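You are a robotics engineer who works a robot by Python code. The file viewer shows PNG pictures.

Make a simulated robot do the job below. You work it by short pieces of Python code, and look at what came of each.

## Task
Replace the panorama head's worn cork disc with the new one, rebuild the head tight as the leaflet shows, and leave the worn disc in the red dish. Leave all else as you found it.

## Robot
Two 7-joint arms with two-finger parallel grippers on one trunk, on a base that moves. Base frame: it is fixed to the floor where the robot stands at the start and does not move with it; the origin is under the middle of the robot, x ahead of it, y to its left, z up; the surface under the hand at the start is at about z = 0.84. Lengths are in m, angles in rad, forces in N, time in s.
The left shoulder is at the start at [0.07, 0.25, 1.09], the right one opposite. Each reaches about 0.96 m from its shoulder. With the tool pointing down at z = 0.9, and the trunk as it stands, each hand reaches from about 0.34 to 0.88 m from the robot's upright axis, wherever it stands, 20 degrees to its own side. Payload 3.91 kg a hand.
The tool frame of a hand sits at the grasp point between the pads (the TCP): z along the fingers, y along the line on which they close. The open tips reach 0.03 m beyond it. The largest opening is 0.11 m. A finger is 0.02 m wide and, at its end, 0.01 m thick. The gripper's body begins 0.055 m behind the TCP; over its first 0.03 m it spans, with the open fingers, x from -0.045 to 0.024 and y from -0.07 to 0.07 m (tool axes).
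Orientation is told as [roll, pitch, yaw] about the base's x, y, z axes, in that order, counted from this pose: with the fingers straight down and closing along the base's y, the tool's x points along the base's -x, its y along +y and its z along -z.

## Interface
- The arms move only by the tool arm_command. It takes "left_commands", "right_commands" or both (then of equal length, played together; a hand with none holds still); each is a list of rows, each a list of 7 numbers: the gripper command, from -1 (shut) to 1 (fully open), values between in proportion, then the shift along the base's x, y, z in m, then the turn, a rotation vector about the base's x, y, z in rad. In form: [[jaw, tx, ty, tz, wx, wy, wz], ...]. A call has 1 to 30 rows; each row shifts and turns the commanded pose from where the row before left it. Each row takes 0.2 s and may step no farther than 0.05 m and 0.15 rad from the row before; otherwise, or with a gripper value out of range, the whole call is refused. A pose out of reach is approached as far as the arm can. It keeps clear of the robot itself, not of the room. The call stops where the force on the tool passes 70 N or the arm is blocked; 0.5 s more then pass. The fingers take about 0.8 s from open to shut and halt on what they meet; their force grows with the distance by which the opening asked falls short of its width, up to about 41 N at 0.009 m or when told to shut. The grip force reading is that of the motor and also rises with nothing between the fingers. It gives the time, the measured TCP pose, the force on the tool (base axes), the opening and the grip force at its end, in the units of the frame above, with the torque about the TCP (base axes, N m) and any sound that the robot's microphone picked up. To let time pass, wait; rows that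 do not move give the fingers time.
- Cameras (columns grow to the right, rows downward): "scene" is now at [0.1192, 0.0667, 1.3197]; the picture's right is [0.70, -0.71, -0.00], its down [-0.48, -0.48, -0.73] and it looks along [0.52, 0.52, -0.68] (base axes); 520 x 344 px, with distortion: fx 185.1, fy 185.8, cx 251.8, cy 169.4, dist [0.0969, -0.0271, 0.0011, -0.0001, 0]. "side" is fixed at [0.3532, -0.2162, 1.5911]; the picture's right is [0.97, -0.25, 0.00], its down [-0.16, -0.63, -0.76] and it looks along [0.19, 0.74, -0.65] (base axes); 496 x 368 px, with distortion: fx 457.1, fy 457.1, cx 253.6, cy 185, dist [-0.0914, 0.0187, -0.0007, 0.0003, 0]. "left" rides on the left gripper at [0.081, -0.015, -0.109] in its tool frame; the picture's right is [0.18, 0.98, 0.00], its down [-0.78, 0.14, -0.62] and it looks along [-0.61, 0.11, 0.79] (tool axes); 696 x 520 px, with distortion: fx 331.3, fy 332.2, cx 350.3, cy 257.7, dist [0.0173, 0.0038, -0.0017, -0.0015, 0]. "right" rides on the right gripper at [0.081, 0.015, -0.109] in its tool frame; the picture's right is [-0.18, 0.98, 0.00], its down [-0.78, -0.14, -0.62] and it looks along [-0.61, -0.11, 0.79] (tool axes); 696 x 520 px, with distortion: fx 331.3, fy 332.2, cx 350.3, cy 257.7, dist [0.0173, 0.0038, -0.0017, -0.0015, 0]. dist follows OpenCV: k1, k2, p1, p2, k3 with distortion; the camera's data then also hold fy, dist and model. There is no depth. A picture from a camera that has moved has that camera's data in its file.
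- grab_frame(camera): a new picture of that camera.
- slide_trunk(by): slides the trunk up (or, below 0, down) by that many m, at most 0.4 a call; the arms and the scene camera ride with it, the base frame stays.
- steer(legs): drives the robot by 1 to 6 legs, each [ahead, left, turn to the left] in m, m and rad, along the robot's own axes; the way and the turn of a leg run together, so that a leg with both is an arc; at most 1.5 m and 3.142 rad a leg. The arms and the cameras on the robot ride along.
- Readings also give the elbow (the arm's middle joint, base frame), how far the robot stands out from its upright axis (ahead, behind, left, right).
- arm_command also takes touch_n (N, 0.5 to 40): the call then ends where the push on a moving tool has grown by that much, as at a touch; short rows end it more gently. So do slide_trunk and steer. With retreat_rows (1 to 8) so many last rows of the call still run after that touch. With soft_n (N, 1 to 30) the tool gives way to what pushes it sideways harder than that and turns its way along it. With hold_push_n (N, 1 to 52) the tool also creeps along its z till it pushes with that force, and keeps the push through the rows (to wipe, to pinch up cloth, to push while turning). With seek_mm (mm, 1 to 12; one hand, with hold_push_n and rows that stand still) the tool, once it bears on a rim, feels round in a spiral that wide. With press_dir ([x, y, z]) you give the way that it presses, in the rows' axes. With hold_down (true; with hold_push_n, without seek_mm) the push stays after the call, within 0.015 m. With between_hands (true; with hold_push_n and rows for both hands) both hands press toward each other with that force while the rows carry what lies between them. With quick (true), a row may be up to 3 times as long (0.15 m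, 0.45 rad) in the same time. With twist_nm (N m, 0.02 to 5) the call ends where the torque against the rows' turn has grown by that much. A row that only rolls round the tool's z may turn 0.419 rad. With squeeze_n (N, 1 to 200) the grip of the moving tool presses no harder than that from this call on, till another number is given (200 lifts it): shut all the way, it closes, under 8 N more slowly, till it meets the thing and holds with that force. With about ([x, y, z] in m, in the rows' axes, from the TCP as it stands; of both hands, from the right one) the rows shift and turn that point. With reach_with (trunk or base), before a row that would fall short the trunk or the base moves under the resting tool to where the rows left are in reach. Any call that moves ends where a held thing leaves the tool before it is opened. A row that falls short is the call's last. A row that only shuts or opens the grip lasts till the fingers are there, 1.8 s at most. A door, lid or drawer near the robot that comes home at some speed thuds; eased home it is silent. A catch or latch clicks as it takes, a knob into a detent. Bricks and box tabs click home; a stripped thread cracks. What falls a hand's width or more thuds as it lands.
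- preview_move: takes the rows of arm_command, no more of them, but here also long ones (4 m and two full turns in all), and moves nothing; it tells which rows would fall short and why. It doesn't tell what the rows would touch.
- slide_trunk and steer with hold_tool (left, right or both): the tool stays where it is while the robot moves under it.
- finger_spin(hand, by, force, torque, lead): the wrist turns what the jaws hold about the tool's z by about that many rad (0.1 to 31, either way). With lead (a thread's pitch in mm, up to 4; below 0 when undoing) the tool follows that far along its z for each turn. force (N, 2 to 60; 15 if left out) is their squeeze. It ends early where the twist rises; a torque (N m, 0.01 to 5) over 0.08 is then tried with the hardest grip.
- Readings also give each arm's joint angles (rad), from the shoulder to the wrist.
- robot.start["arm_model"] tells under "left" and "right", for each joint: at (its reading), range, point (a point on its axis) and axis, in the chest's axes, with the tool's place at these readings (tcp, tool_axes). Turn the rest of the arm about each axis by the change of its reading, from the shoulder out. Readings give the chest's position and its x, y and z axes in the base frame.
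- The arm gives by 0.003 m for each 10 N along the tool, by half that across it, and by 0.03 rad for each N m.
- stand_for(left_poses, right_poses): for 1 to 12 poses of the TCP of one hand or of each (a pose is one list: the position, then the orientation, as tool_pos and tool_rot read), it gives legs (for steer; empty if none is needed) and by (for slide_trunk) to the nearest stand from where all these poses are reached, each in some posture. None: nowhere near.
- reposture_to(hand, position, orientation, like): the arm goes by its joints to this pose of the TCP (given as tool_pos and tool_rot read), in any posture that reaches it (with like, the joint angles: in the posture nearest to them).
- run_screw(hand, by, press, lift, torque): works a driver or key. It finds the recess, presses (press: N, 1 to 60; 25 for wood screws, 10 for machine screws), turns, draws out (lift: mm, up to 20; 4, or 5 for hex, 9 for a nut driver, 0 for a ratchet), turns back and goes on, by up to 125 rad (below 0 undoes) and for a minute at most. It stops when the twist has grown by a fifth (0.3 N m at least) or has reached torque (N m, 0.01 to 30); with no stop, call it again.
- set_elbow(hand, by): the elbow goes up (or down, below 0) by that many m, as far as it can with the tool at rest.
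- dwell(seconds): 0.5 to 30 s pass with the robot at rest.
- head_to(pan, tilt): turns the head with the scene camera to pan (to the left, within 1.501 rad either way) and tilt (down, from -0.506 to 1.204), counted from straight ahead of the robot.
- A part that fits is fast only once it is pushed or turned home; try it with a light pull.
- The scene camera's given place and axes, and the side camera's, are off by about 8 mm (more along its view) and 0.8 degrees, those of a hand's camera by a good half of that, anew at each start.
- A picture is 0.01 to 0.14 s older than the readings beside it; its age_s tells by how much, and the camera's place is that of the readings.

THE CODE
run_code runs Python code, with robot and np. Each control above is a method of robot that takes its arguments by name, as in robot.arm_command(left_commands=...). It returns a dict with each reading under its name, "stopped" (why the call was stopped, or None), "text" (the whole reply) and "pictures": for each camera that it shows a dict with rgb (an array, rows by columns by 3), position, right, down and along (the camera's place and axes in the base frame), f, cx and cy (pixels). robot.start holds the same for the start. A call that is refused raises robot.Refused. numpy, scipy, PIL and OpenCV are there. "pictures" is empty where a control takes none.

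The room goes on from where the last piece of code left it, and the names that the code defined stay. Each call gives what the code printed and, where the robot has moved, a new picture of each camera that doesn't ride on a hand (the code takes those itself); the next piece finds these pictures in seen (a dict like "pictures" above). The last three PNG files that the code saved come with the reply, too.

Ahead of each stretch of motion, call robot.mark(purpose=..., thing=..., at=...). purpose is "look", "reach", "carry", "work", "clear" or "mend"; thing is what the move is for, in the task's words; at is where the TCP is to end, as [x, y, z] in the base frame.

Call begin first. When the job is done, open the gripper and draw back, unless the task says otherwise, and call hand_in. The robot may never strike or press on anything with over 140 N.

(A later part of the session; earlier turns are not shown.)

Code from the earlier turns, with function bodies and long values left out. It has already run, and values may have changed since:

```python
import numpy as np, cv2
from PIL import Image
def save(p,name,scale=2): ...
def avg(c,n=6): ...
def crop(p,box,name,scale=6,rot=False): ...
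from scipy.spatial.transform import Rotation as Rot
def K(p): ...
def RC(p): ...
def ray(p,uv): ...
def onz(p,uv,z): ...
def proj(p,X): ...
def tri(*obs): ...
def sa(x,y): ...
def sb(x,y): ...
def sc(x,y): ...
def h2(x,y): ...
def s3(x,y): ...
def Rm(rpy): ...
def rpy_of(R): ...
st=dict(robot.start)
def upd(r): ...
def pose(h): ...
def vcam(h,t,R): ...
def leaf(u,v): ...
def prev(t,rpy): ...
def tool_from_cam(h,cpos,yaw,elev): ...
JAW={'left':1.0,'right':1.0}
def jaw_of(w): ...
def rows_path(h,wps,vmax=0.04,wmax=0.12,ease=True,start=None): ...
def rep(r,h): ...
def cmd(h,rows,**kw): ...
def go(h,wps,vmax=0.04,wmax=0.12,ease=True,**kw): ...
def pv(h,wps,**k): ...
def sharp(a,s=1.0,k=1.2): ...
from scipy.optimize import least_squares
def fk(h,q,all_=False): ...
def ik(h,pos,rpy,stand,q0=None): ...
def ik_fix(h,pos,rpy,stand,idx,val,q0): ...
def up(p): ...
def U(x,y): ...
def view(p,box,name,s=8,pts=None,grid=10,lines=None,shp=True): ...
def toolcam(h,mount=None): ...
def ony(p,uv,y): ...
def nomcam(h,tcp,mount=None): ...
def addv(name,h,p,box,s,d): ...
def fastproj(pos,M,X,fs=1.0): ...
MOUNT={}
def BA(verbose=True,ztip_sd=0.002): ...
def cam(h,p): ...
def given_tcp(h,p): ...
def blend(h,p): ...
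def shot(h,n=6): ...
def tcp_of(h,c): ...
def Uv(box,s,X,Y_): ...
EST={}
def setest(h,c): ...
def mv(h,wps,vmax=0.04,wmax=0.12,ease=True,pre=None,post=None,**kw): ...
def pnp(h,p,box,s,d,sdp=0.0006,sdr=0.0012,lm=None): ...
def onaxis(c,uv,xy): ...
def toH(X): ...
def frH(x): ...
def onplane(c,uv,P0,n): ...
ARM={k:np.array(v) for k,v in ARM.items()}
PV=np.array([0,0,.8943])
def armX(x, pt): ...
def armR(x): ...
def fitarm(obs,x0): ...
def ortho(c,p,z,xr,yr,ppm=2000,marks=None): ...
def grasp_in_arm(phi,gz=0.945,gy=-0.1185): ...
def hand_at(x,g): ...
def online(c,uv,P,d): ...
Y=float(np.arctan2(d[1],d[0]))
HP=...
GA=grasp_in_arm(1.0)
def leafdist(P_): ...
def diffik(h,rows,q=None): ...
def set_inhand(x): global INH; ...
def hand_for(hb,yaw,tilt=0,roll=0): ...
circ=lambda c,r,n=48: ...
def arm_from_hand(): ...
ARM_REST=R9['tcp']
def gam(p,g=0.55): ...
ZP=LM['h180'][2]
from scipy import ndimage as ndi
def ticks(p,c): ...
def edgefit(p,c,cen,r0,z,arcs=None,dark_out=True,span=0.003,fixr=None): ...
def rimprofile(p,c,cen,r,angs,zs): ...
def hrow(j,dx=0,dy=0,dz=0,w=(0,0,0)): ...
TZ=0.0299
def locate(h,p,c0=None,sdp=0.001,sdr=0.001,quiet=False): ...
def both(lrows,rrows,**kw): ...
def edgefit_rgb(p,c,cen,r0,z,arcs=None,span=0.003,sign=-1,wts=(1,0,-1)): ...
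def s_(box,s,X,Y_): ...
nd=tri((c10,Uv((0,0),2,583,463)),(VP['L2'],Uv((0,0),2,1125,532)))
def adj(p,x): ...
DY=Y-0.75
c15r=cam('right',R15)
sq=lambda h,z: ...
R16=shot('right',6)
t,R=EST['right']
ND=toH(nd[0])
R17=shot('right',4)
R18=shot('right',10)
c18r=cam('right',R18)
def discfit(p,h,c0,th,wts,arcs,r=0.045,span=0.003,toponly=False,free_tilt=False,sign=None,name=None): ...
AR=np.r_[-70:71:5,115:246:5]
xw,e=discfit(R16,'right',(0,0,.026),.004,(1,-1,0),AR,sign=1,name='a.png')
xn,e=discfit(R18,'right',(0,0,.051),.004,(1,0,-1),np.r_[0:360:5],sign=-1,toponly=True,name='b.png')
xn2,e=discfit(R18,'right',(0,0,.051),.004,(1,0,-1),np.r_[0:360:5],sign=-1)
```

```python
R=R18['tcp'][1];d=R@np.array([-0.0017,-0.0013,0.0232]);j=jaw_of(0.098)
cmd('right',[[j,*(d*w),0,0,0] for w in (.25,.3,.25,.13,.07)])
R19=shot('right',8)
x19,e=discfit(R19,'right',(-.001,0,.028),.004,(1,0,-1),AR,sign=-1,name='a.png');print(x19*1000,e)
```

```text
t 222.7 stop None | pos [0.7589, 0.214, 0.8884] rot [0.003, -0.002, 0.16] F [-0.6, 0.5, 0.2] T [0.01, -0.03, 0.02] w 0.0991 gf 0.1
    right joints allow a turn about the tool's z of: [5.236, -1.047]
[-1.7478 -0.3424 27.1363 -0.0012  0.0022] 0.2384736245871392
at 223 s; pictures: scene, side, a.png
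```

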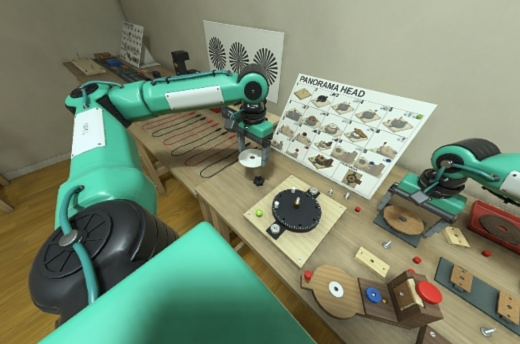

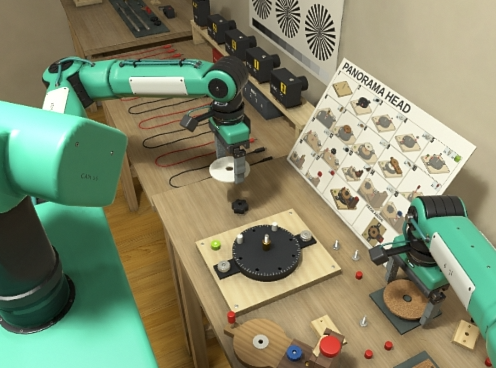

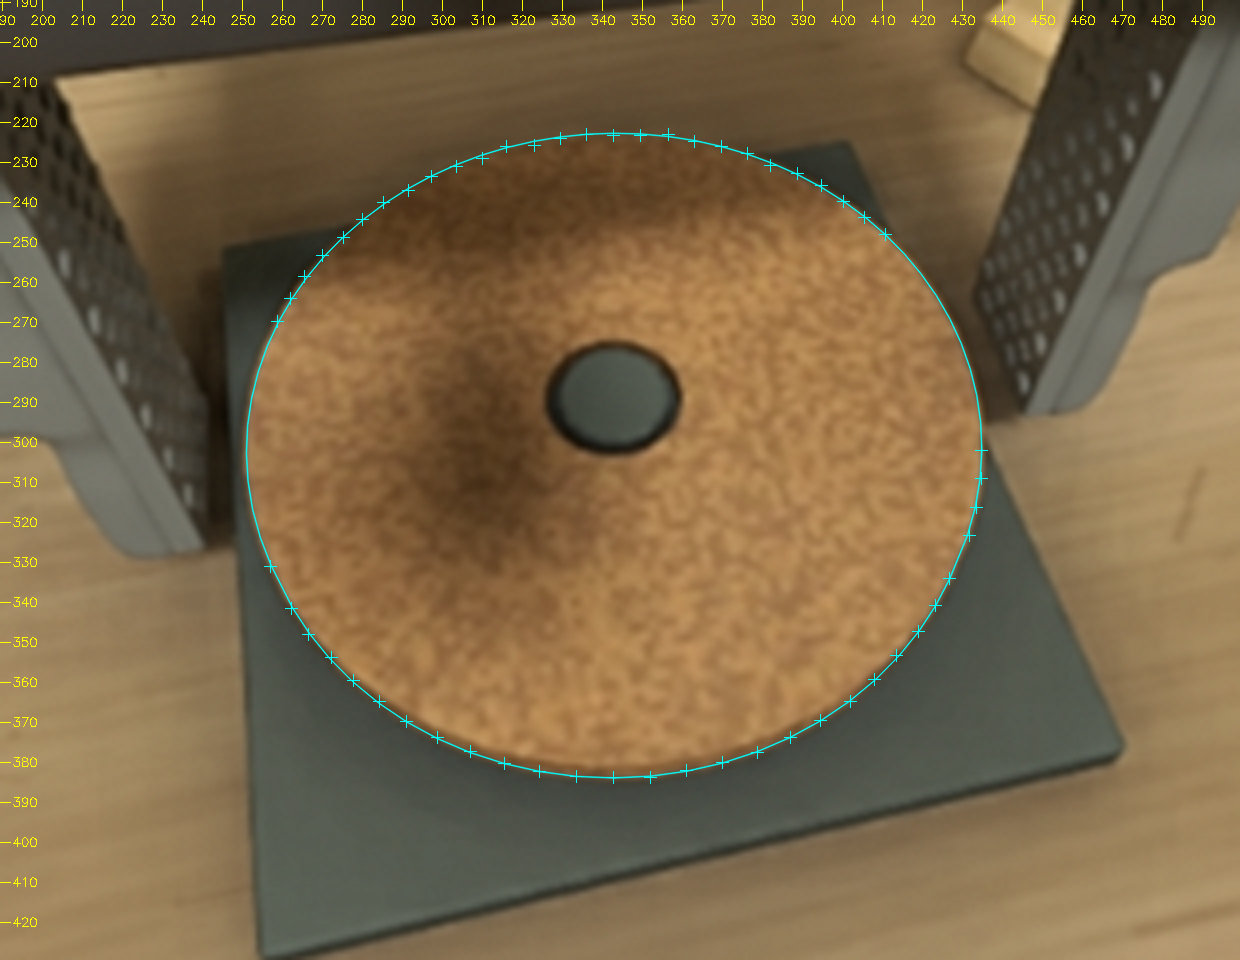

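```python
cmd('right',[[-1,0,0,0,0,0,0]],squeeze_n=10)
EST['right']=R19['tcp'];t,R=EST['right']
robot.mark(purpose='carry',thing='new cork disc',at=list(map(float,frH([0,0,ZP+TZ]))))
up1=[[-1,0,0,z,0,0,0] for z in(.002,.003,.005,.008)]
t1=t+[0,0,.018]
wps=[(frH([0.178,-0.215,0.935]),[0,0,Y-0.05],-1),(frH([0.10,-0.15,0.97]),[0,0,Y-0.03],-1),(frH([0.015,-0.03,0.975]),[0,0,Y],-1),(frH([-0.001,0,0.962]),[0,0,Y],-1)]
rr=up1+rows_path('right',wps,0.03,start=(t1,R))
tt,RR=t.copy(),R.copy();m=[]
for r_ in rr:
    tt=tt+r_[1:4];RR=Rot.from_rotvec(r_[4:]).as_matrix()@RR;m.append(leafdist(tt+HP@RR.T))
print(np.round(m,3));assert min(m)>0.02
cmd('right',rr)
R20=shot('right',10);c20r=locate('right',R20)
x20,e=discfit(R20,'right',x19[:3],.004,(1,0,-1),AR,sign=-1,name='a.png');print(x20*1000,e)
view(gam(R20,.7),(170,170,530,500),'b.png',3.5)
```

```text
t 223.9 stop None | pos [0.7591, 0.2156, 0.8865] rot [-0.001, 0.001, 0.161] F [0.0, 1.2, -0.4] T [-0.03, -0.02, 0.01] w 0.0892 gf 9.0
    right joints allow a turn about the tool's z of: [5.236, -1.047]
[0.03  0.031 0.034 0.037 0.044 0.061 0.083 0.107 0.131 0.148 0.164 0.179 0.195 0.211 0.219 0.223]
t 227.6 stop None | pos [0.5268, 0.3933, 0.9619] rot [0.004, 0.005, 0.198] F [0.1, -1.3, -0.2] T [-0.03, 0.03, -0.02] w 0.0892 gf 8.9
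    right joints allow a turn about the tool's z of: [2.967, -1.396]
ticks 38 39 rms 0.28 d [-1.1  0.3  1.1 -1.7 -0.4  0. ] tcp [0.5259 0.393  0.9631] [0.0024 0.0048 0.1984] tip in head mm [-2.59  1.55 54.69]
[-2.514  -0.2449 31.0931 -0.0019  0.0021] 0.7528590029701475
at 228 s; pictures: scene, side, a.png, b.png
```

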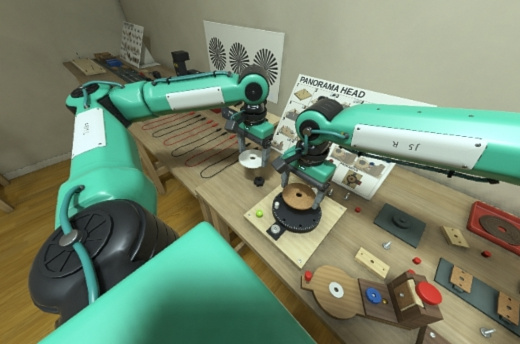

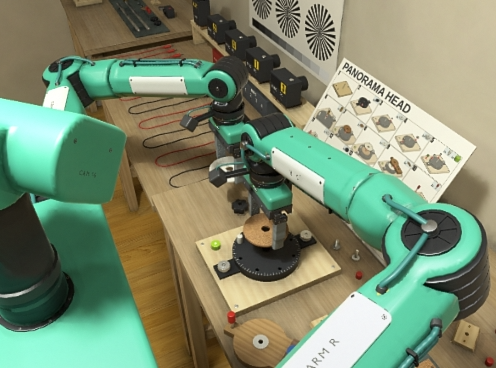

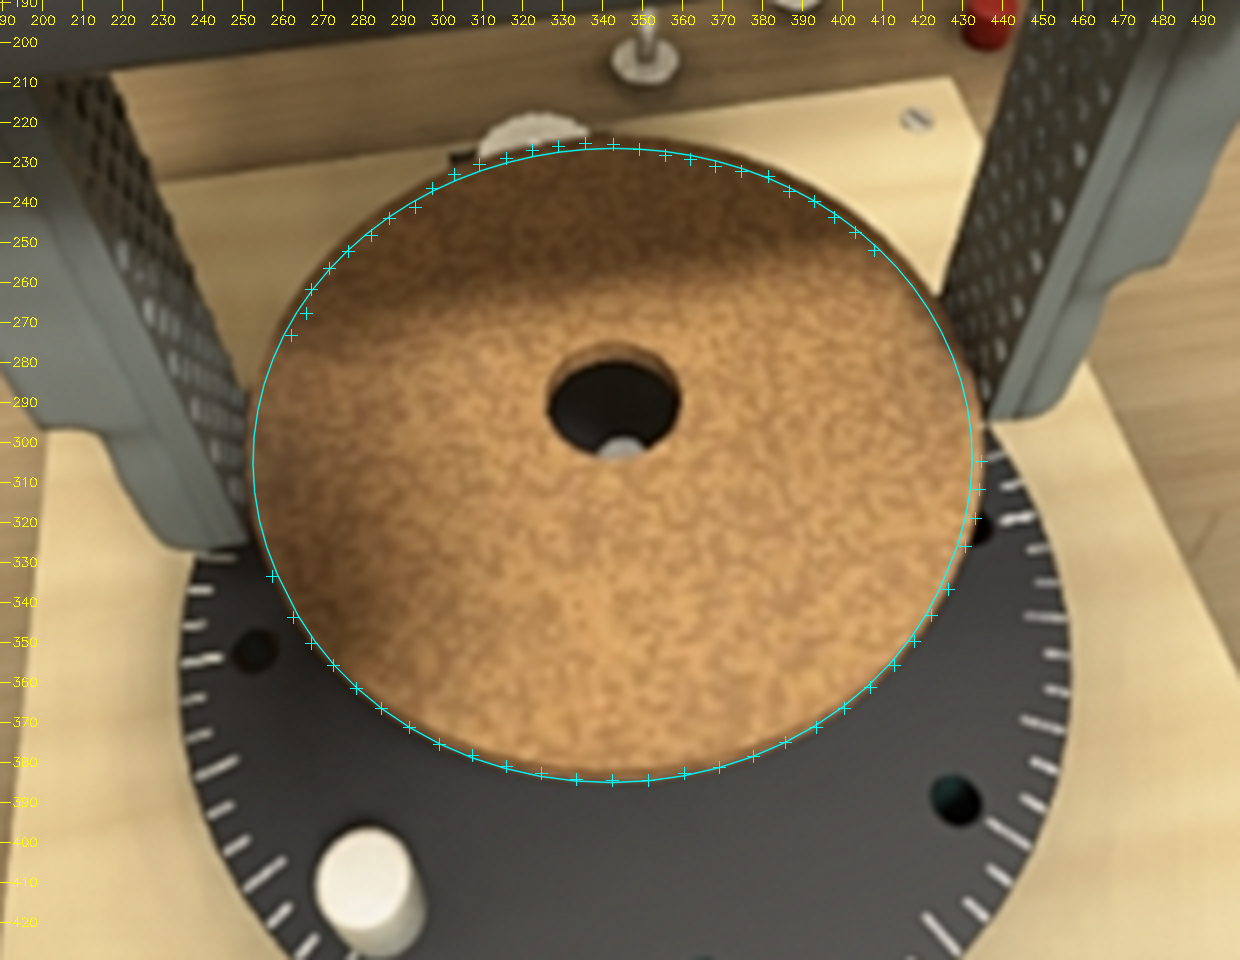

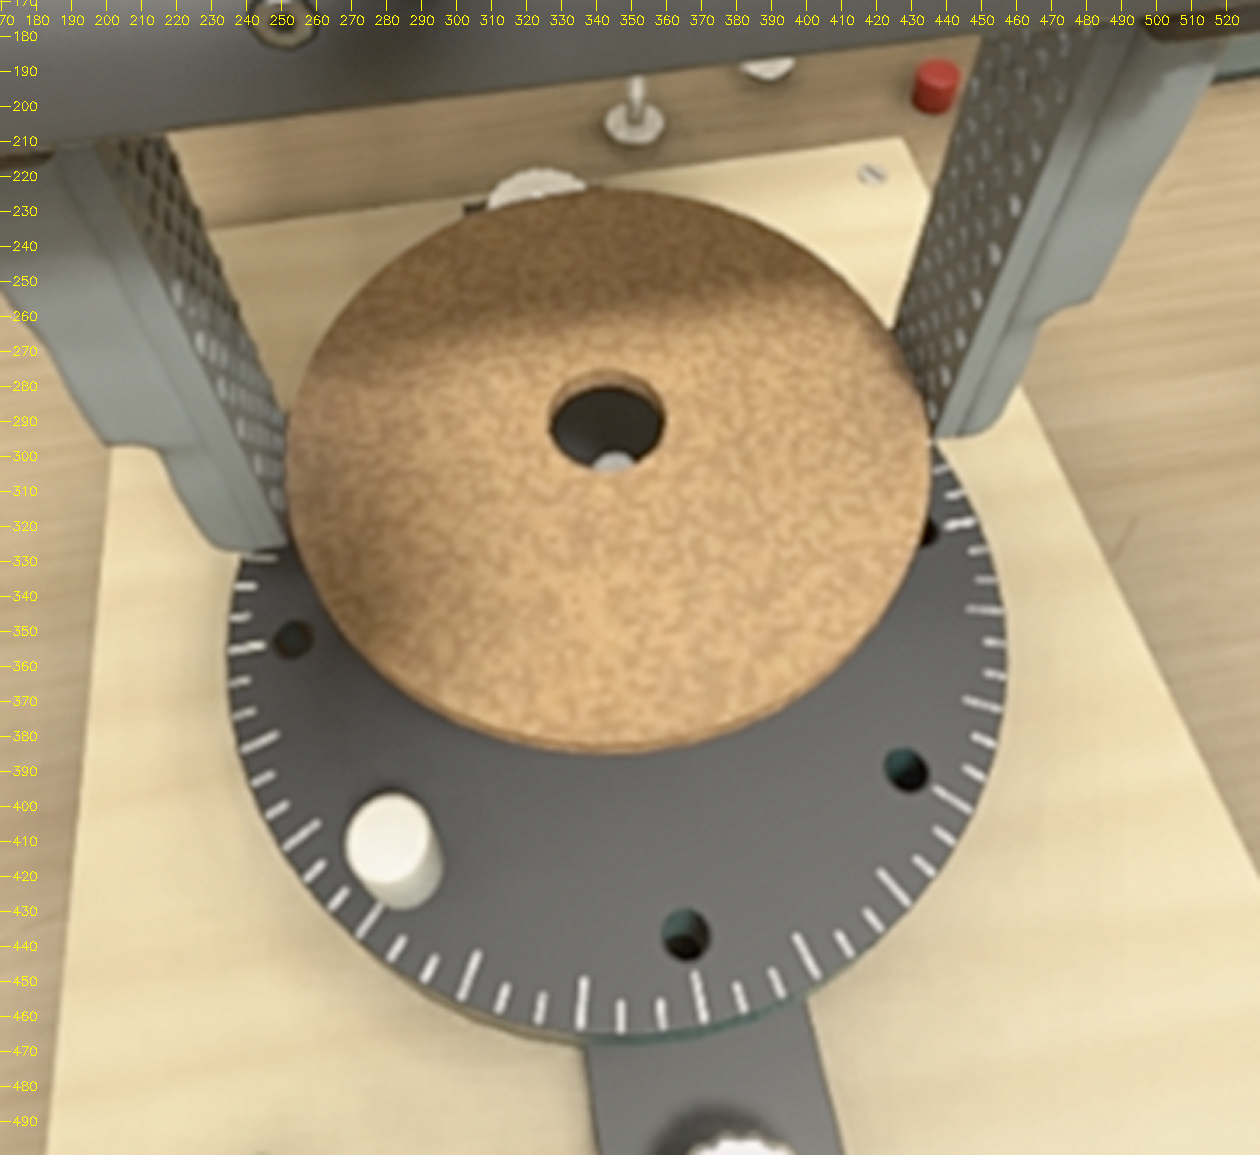

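```python
def goto_tip(h,c,target,n,jaw,dw=(0,0,0),**kw):
    d=np.array(target)/1000-c['tip'];w=np.ones(n);w[0]=w[-1]=0.6;w/=w.sum()
    return cmd(h,[hrow(jaw,*(d*k),np.array(dw)*k) for k in w],**kw)
goto_tip('right',c20r,(-0.8,0.7,26.5),5,-1,(-0.003,-0.002,0.003))
R21=shot('right',8);c21r=locate('right',R21)
view(gam(R21,.8),(280,220,410,350),'a.png',7)
```

```text
t 229.1 stop None | pos [0.529, 0.3923, 0.933] rot [-0.002, 0.0, 0.198] F [0.9, 0.1, 0.1] T [-0.04, 0.04, 0.03] w 0.0892 gf 9.0
    right joints allow a turn about the tool's z of: [3.142, -1.396]
ticks 36 38 rms 0.27 d [-0.8  0.3  1.8 -3.7 -0.3 -0.1] tcp [0.528  0.3924 0.9348] [-0.0059 -0.      0.1987] tip in head mm [-0.49  0.23 26.37]
at 229 s; pictures: scene, side, a.png
```

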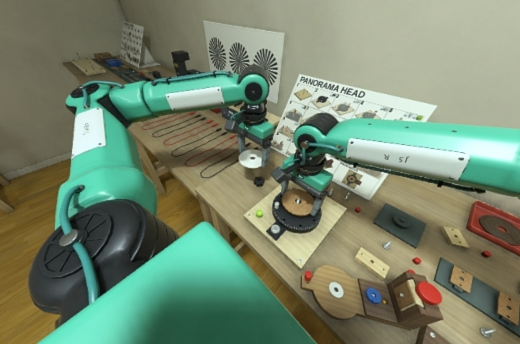

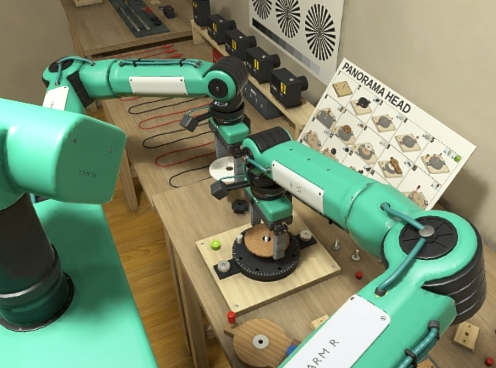

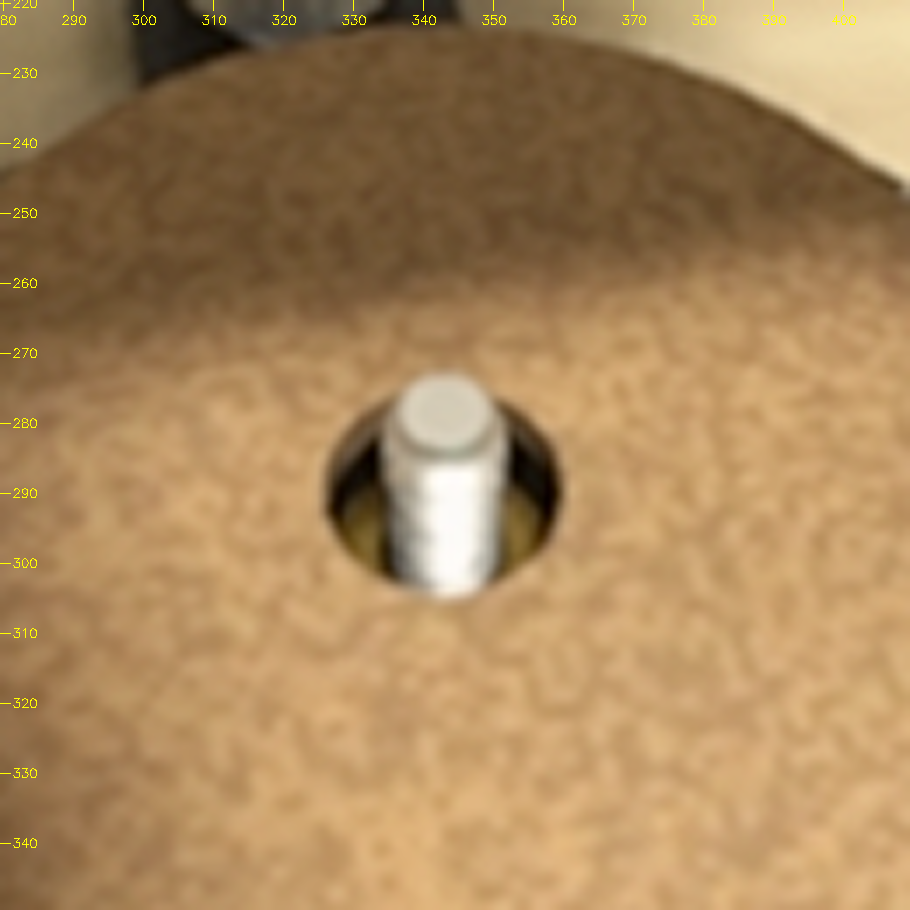

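```python
cmd('right',[hrow(-1,-.0001,.00015,-.002)]*2+[hrow(-1,0,0,-.002)]*3+[hrow(-1,0,0,-.003)]*4+[hrow(-1,0,0,-.001)]*7,touch_n=2.5)
R22=shot('right',8);c22r=locate('right',R22)
view(gam(R22,.8),(170,170,530,470),'a.png',3.5)
```

```text
t 232.7 stop stopped in row 16 (right hand): the force on the tool changed by as much as was asked; the commanded pose now lies on the row's line, as far along as the tool got | pos [0.5285, 0.3926, 0.908] rot [-0.002, 0.0, 0.198] F [0.6, -0.5, -0.4] T [0.07, 0.02, -0.01] w 0.0891 gf 8.8
    right joints allow a turn about the tool's z of: [3.142, -1.396] / stopped in row 16 (right hand): the force on the tool changed by as much as was asked; the commanded pose now lies on the row's line, as far along as the tool got
ticks 49 51 rms 0.32 d [-0.3  0.   1.5 -5.9 -2.3 -1.2] tcp [0.5277 0.3926 0.9092] [-0.0081 -0.0009  0.1973] tip in head mm [-0.68  0.47  0.81]
at 233 s; pictures: scene, side, a.png
```

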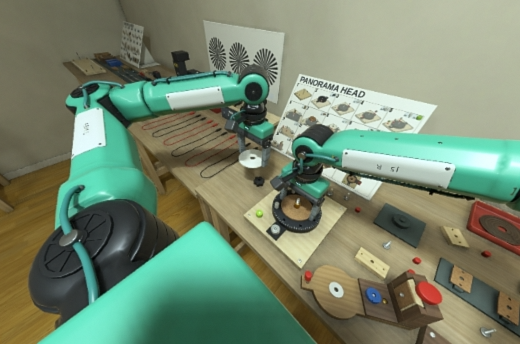

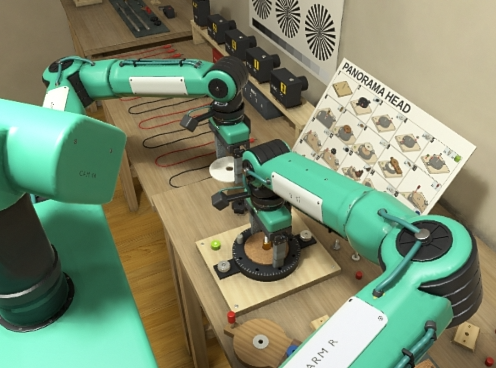

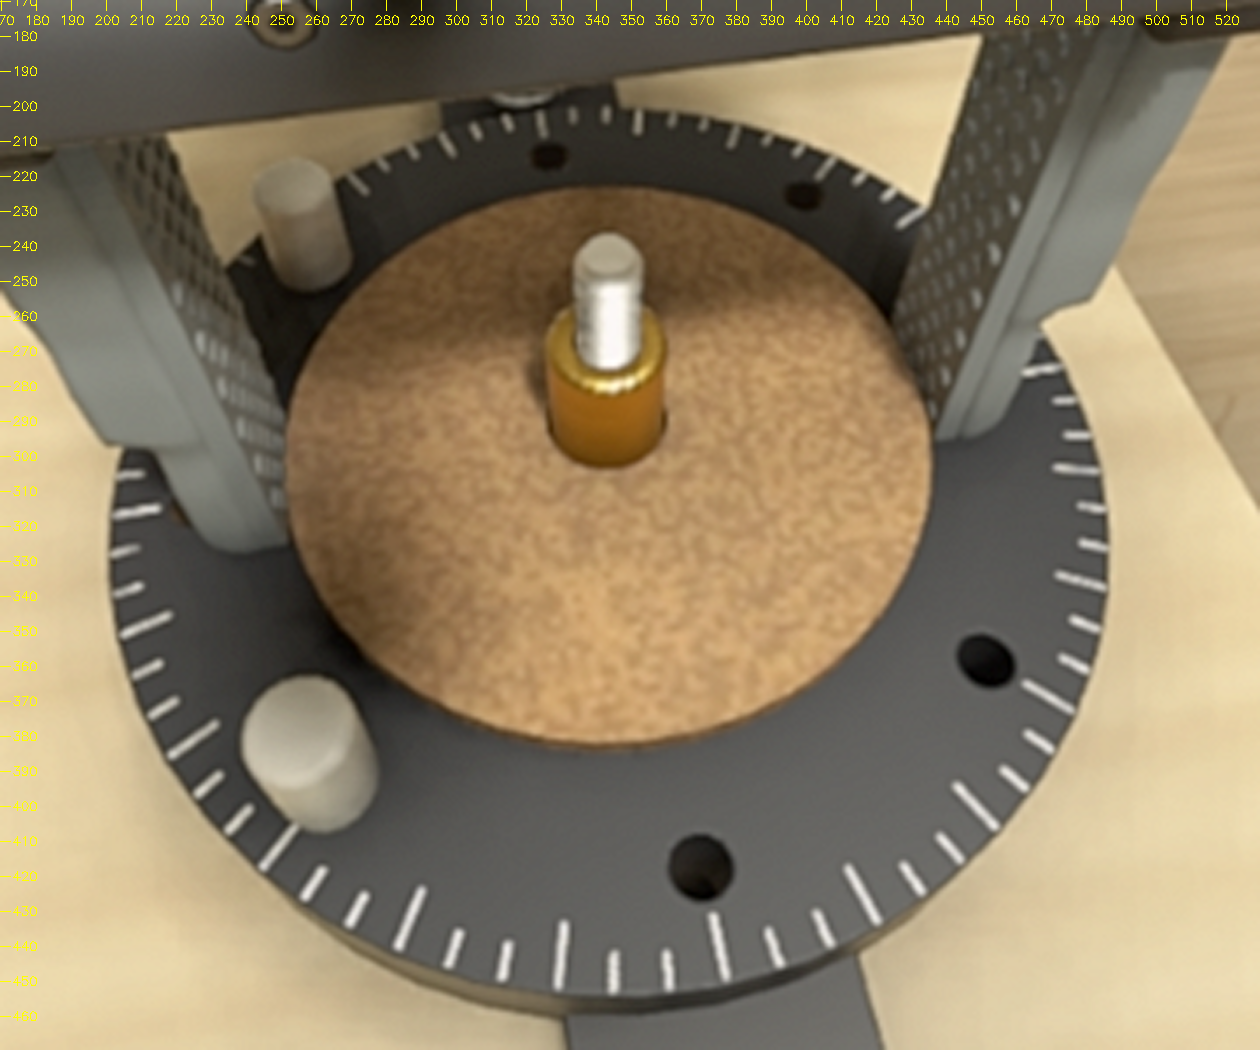

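```python
for h in ['left','right']:
    print(h,pose(h)[0],toH(pose(h)[0]),rpy_of(pose(h)[1]), st[h+'_grip_width'], st.get(h+'_elbow'), st.get(h+'_joints'))
print(list(st.keys()))
print(ARM); print(PV, INH, GA)
ps=avg('side',4); Image.fromarray(cv2.resize(ps['rgb'],None,fx=2.5,fy=2.5,interpolation=cv2.INTER_CUBIC)).save('a.png')
pc=avg('scene',4); Image.fromarray(cv2.resize(pc['rgb'],None,fx=2.5,fy=2.5,interpolation=cv2.INTER_CUBIC)).save('b.png')
pr=avg('right',3); Image.fromarray(up(pr)).save('c.png')
```

```text
left [0.4936 0.5719 0.9856] [0.0022 0.1832 0.9856] [ 0.001 -0.001  0.205] 0.089 [0.1776, 0.7545, 1.1109] None
right [0.5285 0.3926 0.908 ] [0.     0.0005 0.908 ] [-0.002  0.     0.198] 0.0891 [0.6106, 0.037, 1.1903] None
['stopped', 'text', 'time', 'left_tool_pos', 'left_tool_rot', 'left_force', 'left_wrist_torque', 'left_grip_width', 'left_gripper_force', 'left_joint angles', 'left_elbow', 'right_tool_pos', 'right_tool_rot', 'right_force', 'right_wrist_torque', 'right_grip_width', 'right_gripper_force', 'right_joint angles', 'right_elbow', 'trunk travel left (down, up)', 'robot x, y, heading', 'stands out', 'chest position', 'chest axes', 'head pan, tilt', 'pictures', 'arm_model', "left joints allow a turn about the tool's z of", 'left_mean force', 'right_mean force', 'fingers rolled', 'strokes', 'stopped in row 8 (left hand)', "right joints allow a turn about the tool's z of", 'stopped in row 15 (right hand)', 'stopped in row 6 (left hand)', 'stopped in row 8 (right hand)', 'stopped in row 9 (right hand)', 'stopped in row 16 (right hand)']
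{'tail': array([-0.0118,  0.0697,  0.9013]), 'tailB': array([0.0118, 0.0697, 0.9013]), 'tailbot': array([-0.0118,  0.0697,  0.8857]), 'junc': array([-0.032 , -0.0355,  0.9013]), 'juncB': array([ 0.032 , -0.0355,  0.9013]), 'footF': array([-0.032 , -0.0502,  0.9091]), 'footB': array([ 0.032 , -0.0502,  0.9091]), 'blue': array([ 0.   , -0.066,  0.925]), 'dowel': array([ 0.    , -0.0917,  0.9087]), 'pin': array([0.    , 0.058 , 0.9178]), 'topInF': array([-0.032 , -0.1032,  0.9853]), 'topOutF': array([-0.032 , -0.134 ,  0.9853]), 'topInB': array([ 0.032 , -0.1032,  0.9853]), 'topOutB': array([ 0.032 , -0.134 ,  0.9853]), 'baseInF': array([-0.032 , -0.1035,  0.9091]), 'baseInB': array([ 0.032 , -0.1035,  0.9091]), 'endTopF': array([-0.032 , -0.134 ,  0.9013]), 'endBotF': array([-0.032 , -0.134 ,  0.8857]), 'endTopB': array([ 0.032 , -0.134 ,  0.9013]), 'endBotB': array([ 0.032 , -0.134 ,  0.8857]), 'screw': array([ 0.   , -0.097,  0.958]), 'red': array([ 0.    , -0.1232,  0.9962]), 'tailj': array([-0.0118,  0.0465,  0.9013]), 'tailjB': array([0.0118, 0.0465, 0.9013]), 'tailbotB': array([0.0118, 0.0697, 0.8857])}
[0.     0.     0.8943] (array([ 0.0002, -0.1266,  0.0663]), array([[-0.0033,  1.    , -0.0009],
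       [ 0.5403,  0.0026,  0.8415],
       [ 0.8415,  0.0023, -0.5403]])) (array([ 0.    , -0.1252,  0.9493]), array([[ 0.    ,  1.    ,  0.    ],
       [ 0.5403, -0.    ,  0.8415],
       [ 0.8415,  0.    , -0.5403]]))
at 233 s; pictures: a.png, b.png, c.png
```

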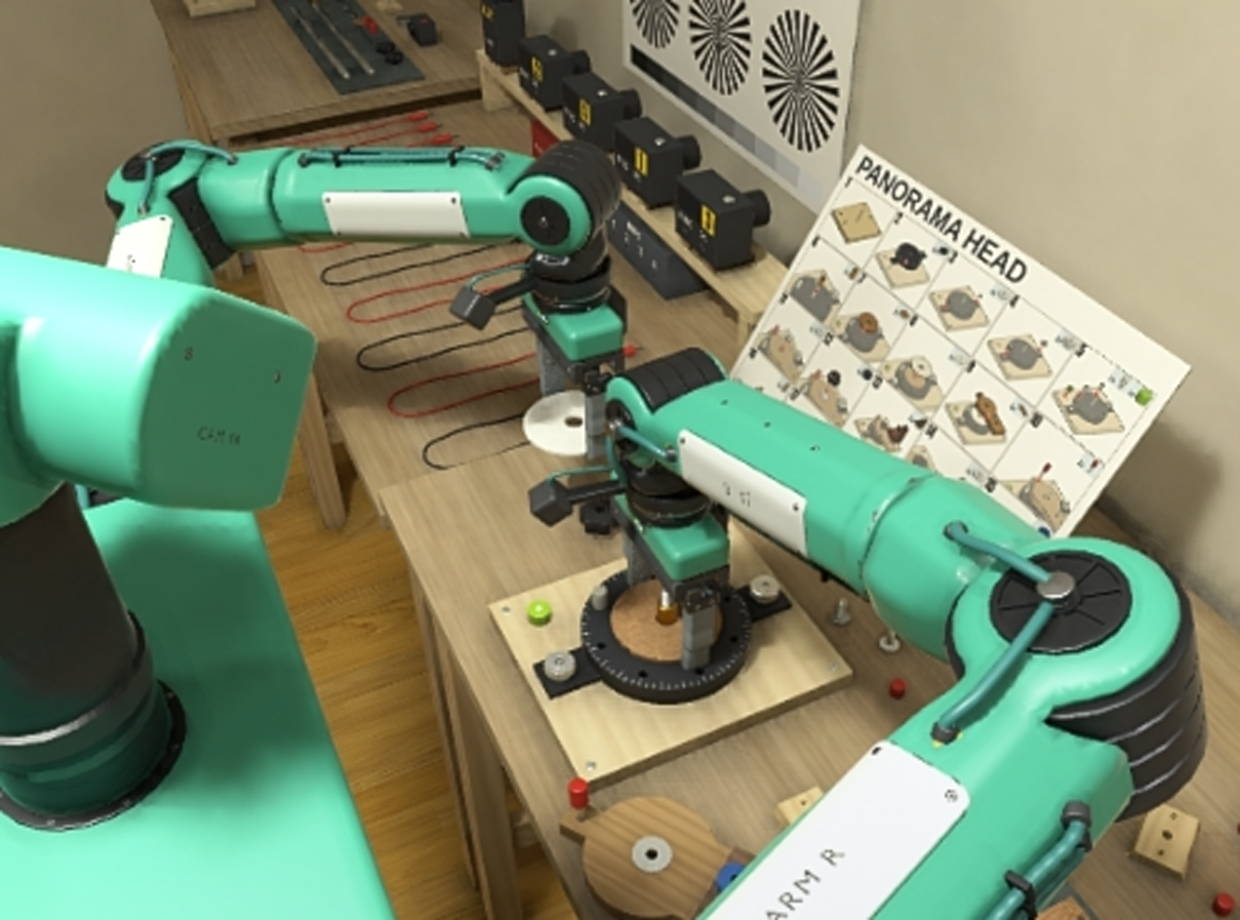

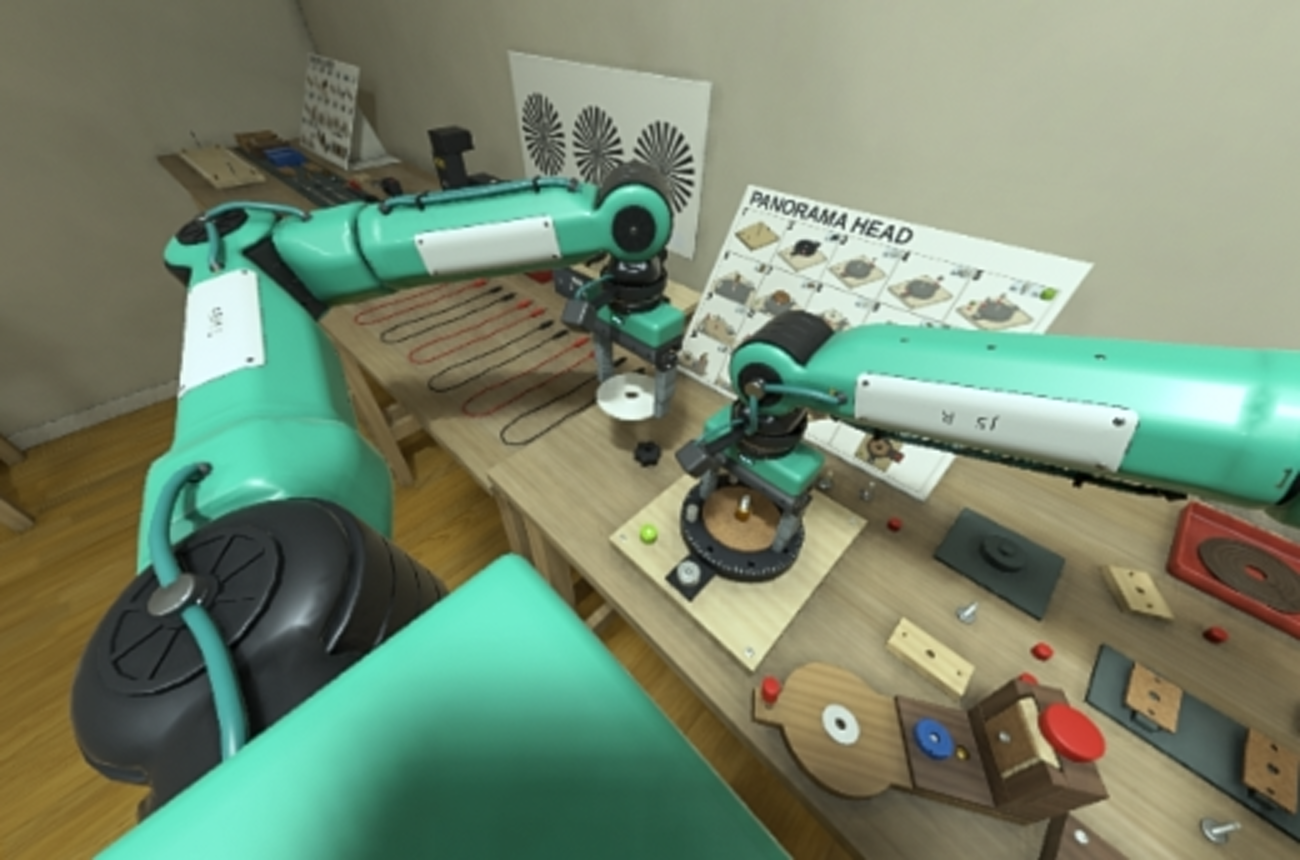

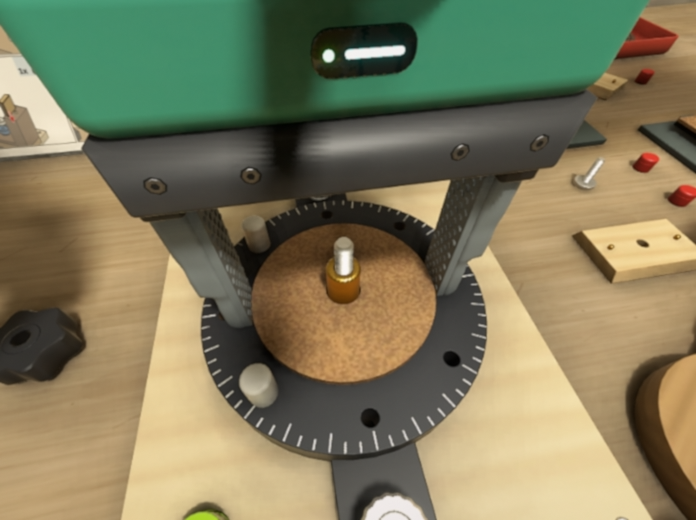

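```python
Rdn=Rm([0,0,Y])
EST['right']=pose('right');EST['left']=pose('left')
hov=ARM_REST[0]+np.array([0,0,0.095])
j99=jaw_of(0.099)
JAW['right']=j99
rr=rows_path('right',[(frH([0,0,0.965]),Rdn,j99),(frH([-0.003,-0.03,0.995]),Rot.from_rotvec(0.08*Rot.from_matrix(ARM_REST[1]@Rdn.T).as_rotvec()).as_matrix()@Rdn,j99),(hov,ARM_REST[1],jaw_of(0.09))],0.035,0.125,start=EST['right'])
JAW['right']=-1
lr=rows_path('left',[(frH([0,0.03,0.98]),Rdn,-1),(frH([0,0.0004,0.962]),Rdn,-1)],0.028,0.1,start=EST['left'])
print(len(rr),len(lr))
lr2=[[-1,0,0,0,0,0,0]]*(len(rr)-len(lr))+lr
pv=robot.preview_move(left_commands=lr2,right_commands=rr);print(pv['text'])
P=EST['right'][0]+np.cumsum(np.array(rr)[:,1:4],0);Q=EST['left'][0]+np.cumsum(np.array(lr2)[:,1:4],0)
print(np.c_[toH(P),toH(Q)])
```

```text
14 8
every row is in reach
[[ 0.      0.0004  0.9255  0.0022  0.1832  0.9856]
 [ 0.      0.      0.9604  0.0022  0.1832  0.9856]
 [-0.0021 -0.0214  0.9864  0.0022  0.1832  0.9856]
 [-0.0048 -0.0461  0.9952  0.0022  0.1832  0.9856]
 [-0.0076 -0.0708  0.9956  0.0022  0.1832  0.9856]
 [-0.0103 -0.0954  0.9959  0.0022  0.1832  0.9856]
 [-0.0131 -0.1201  0.9962  0.002   0.1697  0.9851]
 [-0.0158 -0.1448  0.9966  0.0016  0.1429  0.9841]
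 [-0.0186 -0.1694  0.9969  0.0012  0.1161  0.9831]
 [-0.0214 -0.1941  0.9972  0.0008  0.0893  0.9822]
 [-0.0241 -0.2188  0.9976  0.0005  0.0624  0.9812]
 [-0.0269 -0.2434  0.9979  0.0001  0.0356  0.9802]
 [-0.0296 -0.2681  0.9983  0.      0.0119  0.969 ]
 [-0.031  -0.2804  0.9984 -0.      0.0004  0.962 ]]
at 233 s; pictures: scene, side
```

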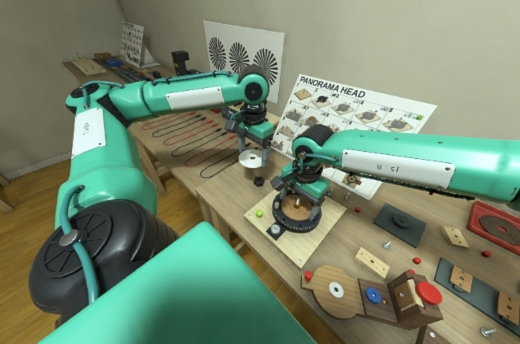

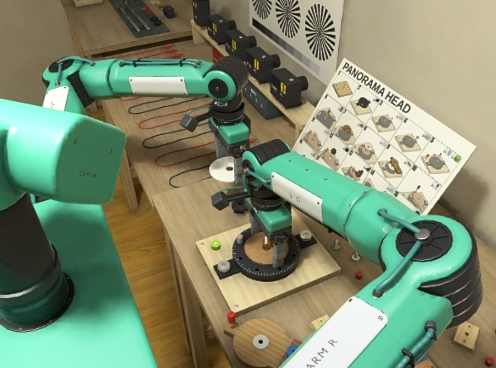

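```python
robot.mark(purpose='clear',thing='new cork disc',at=list(map(float,frH([0,0,0.965]))))
cmd('right',[[j99,0,0,0,0,0,0]])
robot.mark(purpose='carry',thing='white disc onto the bush (right hand goes to the arm)',at=list(map(float,frH([0,0.0004,0.962]))))
r=both(lr2,rr)
print(st['right_elbow'],st['left_elbow'],st['right_joint angles'])
EST['right']=pose('right');EST['left']=pose('left')
p23l=shot('left');p23r=shot('right')
c23l=locate('left',p23l)
Image.fromarray(up(p23l)).save('a.png');Image.fromarray(up(p23r)).save('b.png')
```

```text
t 233.3 stop None | pos [0.5281, 0.3922, 0.908] rot [-0.002, 0.0, 0.198] F [-0.5, -0.1, 1.0] T [0.0, 0.03, -0.01] w 0.0993 gf 0.0
    right joints allow a turn about the tool's z of: [3.142, -1.396]
t 237.3 stop None | pos [0.5296, 0.3925, 0.9622] rot [0.003, -0.001, 0.205] F [-0.1, 0.2, -0.3] T [-0.01, -0.02, 0.01] w 0.089 gf 10.6
    left joints allow a turn about the tool's z of: [4.189, -1.745] / right joints allow a turn about the tool's z of: [5.061, -2.269]
t 237.3 stop None | pos [0.5557, 0.1121, 0.9981] rot [0.024, 1.006, -0.763] F [1.0, -0.7, 0.9] T [-0.01, 0.03, 0.02] w 0.0903 gf 0.0
    left joints allow a turn about the tool's z of: [4.189, -1.745] / right joints allow a turn about the tool's z of: [5.061, -2.269]
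[0.59, -0.3662, 1.0957] [0.3413, 0.7129, 1.1393] [1.566, 0.874, -1.546, 2.089, -0.674, 1.052, -1.192]
ticks 35 35 rms 0.25 d [-0.8  0.2 -0.4 -0.6 -0.2  1.2] tcp [0.529  0.392  0.9619] [ 0.0021 -0.0008  0.2065] tip in head mm [ 0.44 -0.08 53.51]
at 237 s; pictures: scene, side, a.png, b.png
```

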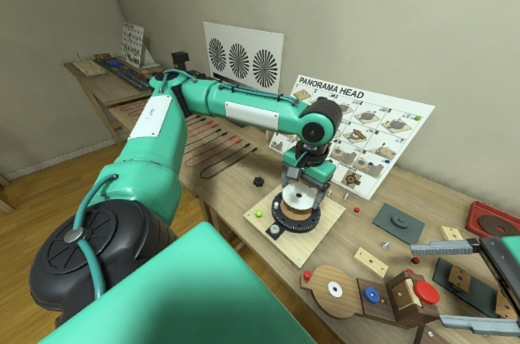

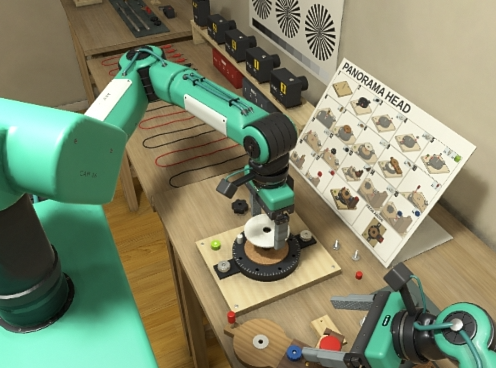

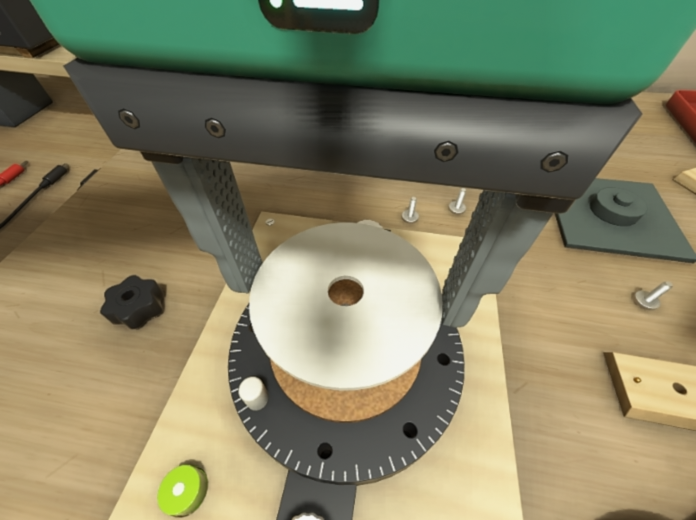

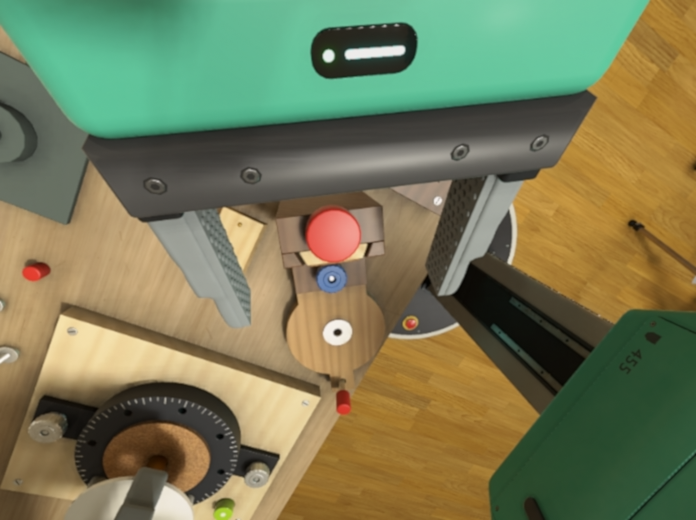

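```python
robot.mark(purpose='carry',thing='white disc onto the bush',at=list(map(float,frH([0,0.0004,ZP+TZ+0.0044]))))
goto_tip('left',c23l,(0,0.35,25.5),4,-1,dw=(-0.001,0.0005,0),touch_n=3)
p24l=shot('left');c24l=locate('left',p24l)
view(p24l,(230,200,470,400),'a.png',4,lines=[proj(c24l,frH([[0.008*np.cos(a),0.008*np.sin(a),0.8997] for a in np.linspace(0,6.284,40)]))]);
```

```text
t 238.9 stop None | pos [0.5278, 0.3913, 0.9323] rot [0.003, -0.001, 0.205] F [0.2, -0.6, -0.3] T [0.03, 0.0, 0.02] w 0.089 gf 10.0
    left joints allow a turn about the tool's z of: [4.189, -1.571]
ticks 36 36 rms 0.22 d [-0.3  0.1  0.4 -0.8 -0.4  1. ] tcp [0.5275 0.3921 0.9329] [ 0.0024 -0.0001  0.2064] tip in head mm [-1.    0.32 24.49]
at 239 s; pictures: scene, side, a.png
```

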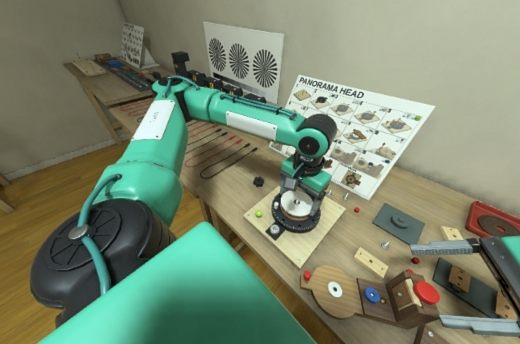

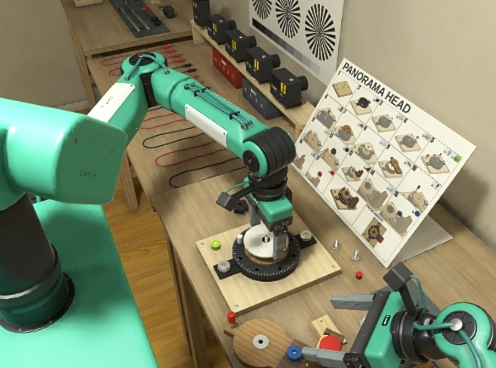

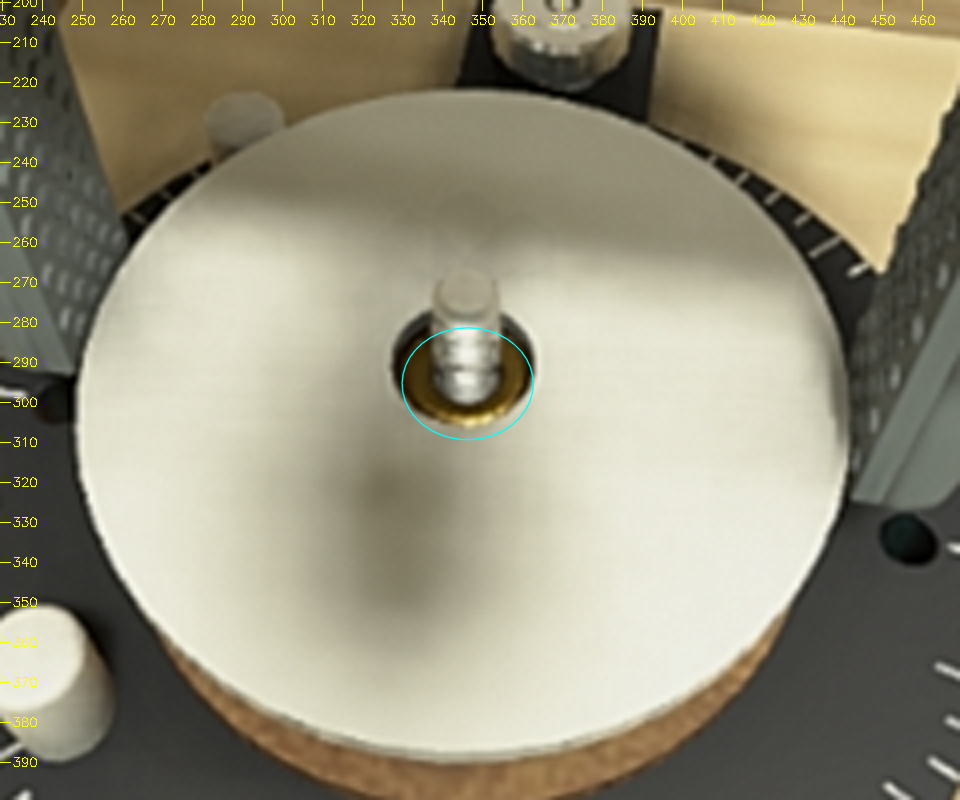

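```python
rows=[hrow(-1,0.0011,0,-0.001),hrow(-1,0.0001,0,-0.002),hrow(-1,0,0,-0.003),hrow(-1,0,0,-0.004),hrow(-1,0,0,-0.004),hrow(-1,0,0,-0.003),hrow(-1,0,0,-0.002),hrow(-1,0,0,-0.0012)]
cmd('left',rows,touch_n=2.5)
p25l=shot('left');c25l=locate('left',p25l)
view(p25l,(230,200,470,400),'a.png',4,lines=[proj(c25l,frH([[0.008*np.cos(a),0.008*np.sin(a),0.8997] for a in np.linspace(0,6.284,40)]))]);
```

```text
t 240.8 stop None | pos [0.5287, 0.3923, 0.9137] rot [0.003, -0.001, 0.205] F [0.1, 0.1, 0.1] T [-0.03, 0.01, -0.01] w 0.089 gf 9.9
    left joints allow a turn about the tool's z of: [4.189, -1.571]
ticks 50 52 rms 0.26 d [-0.8 -0.4  0.1 -1.  -0.7  0.3] tcp [0.5287 0.392  0.9134] [ 0.002  -0.0011  0.2057] tip in head mm [ 0.21 -0.03  5.  ]
at 241 s; pictures: scene, side, a.png
```

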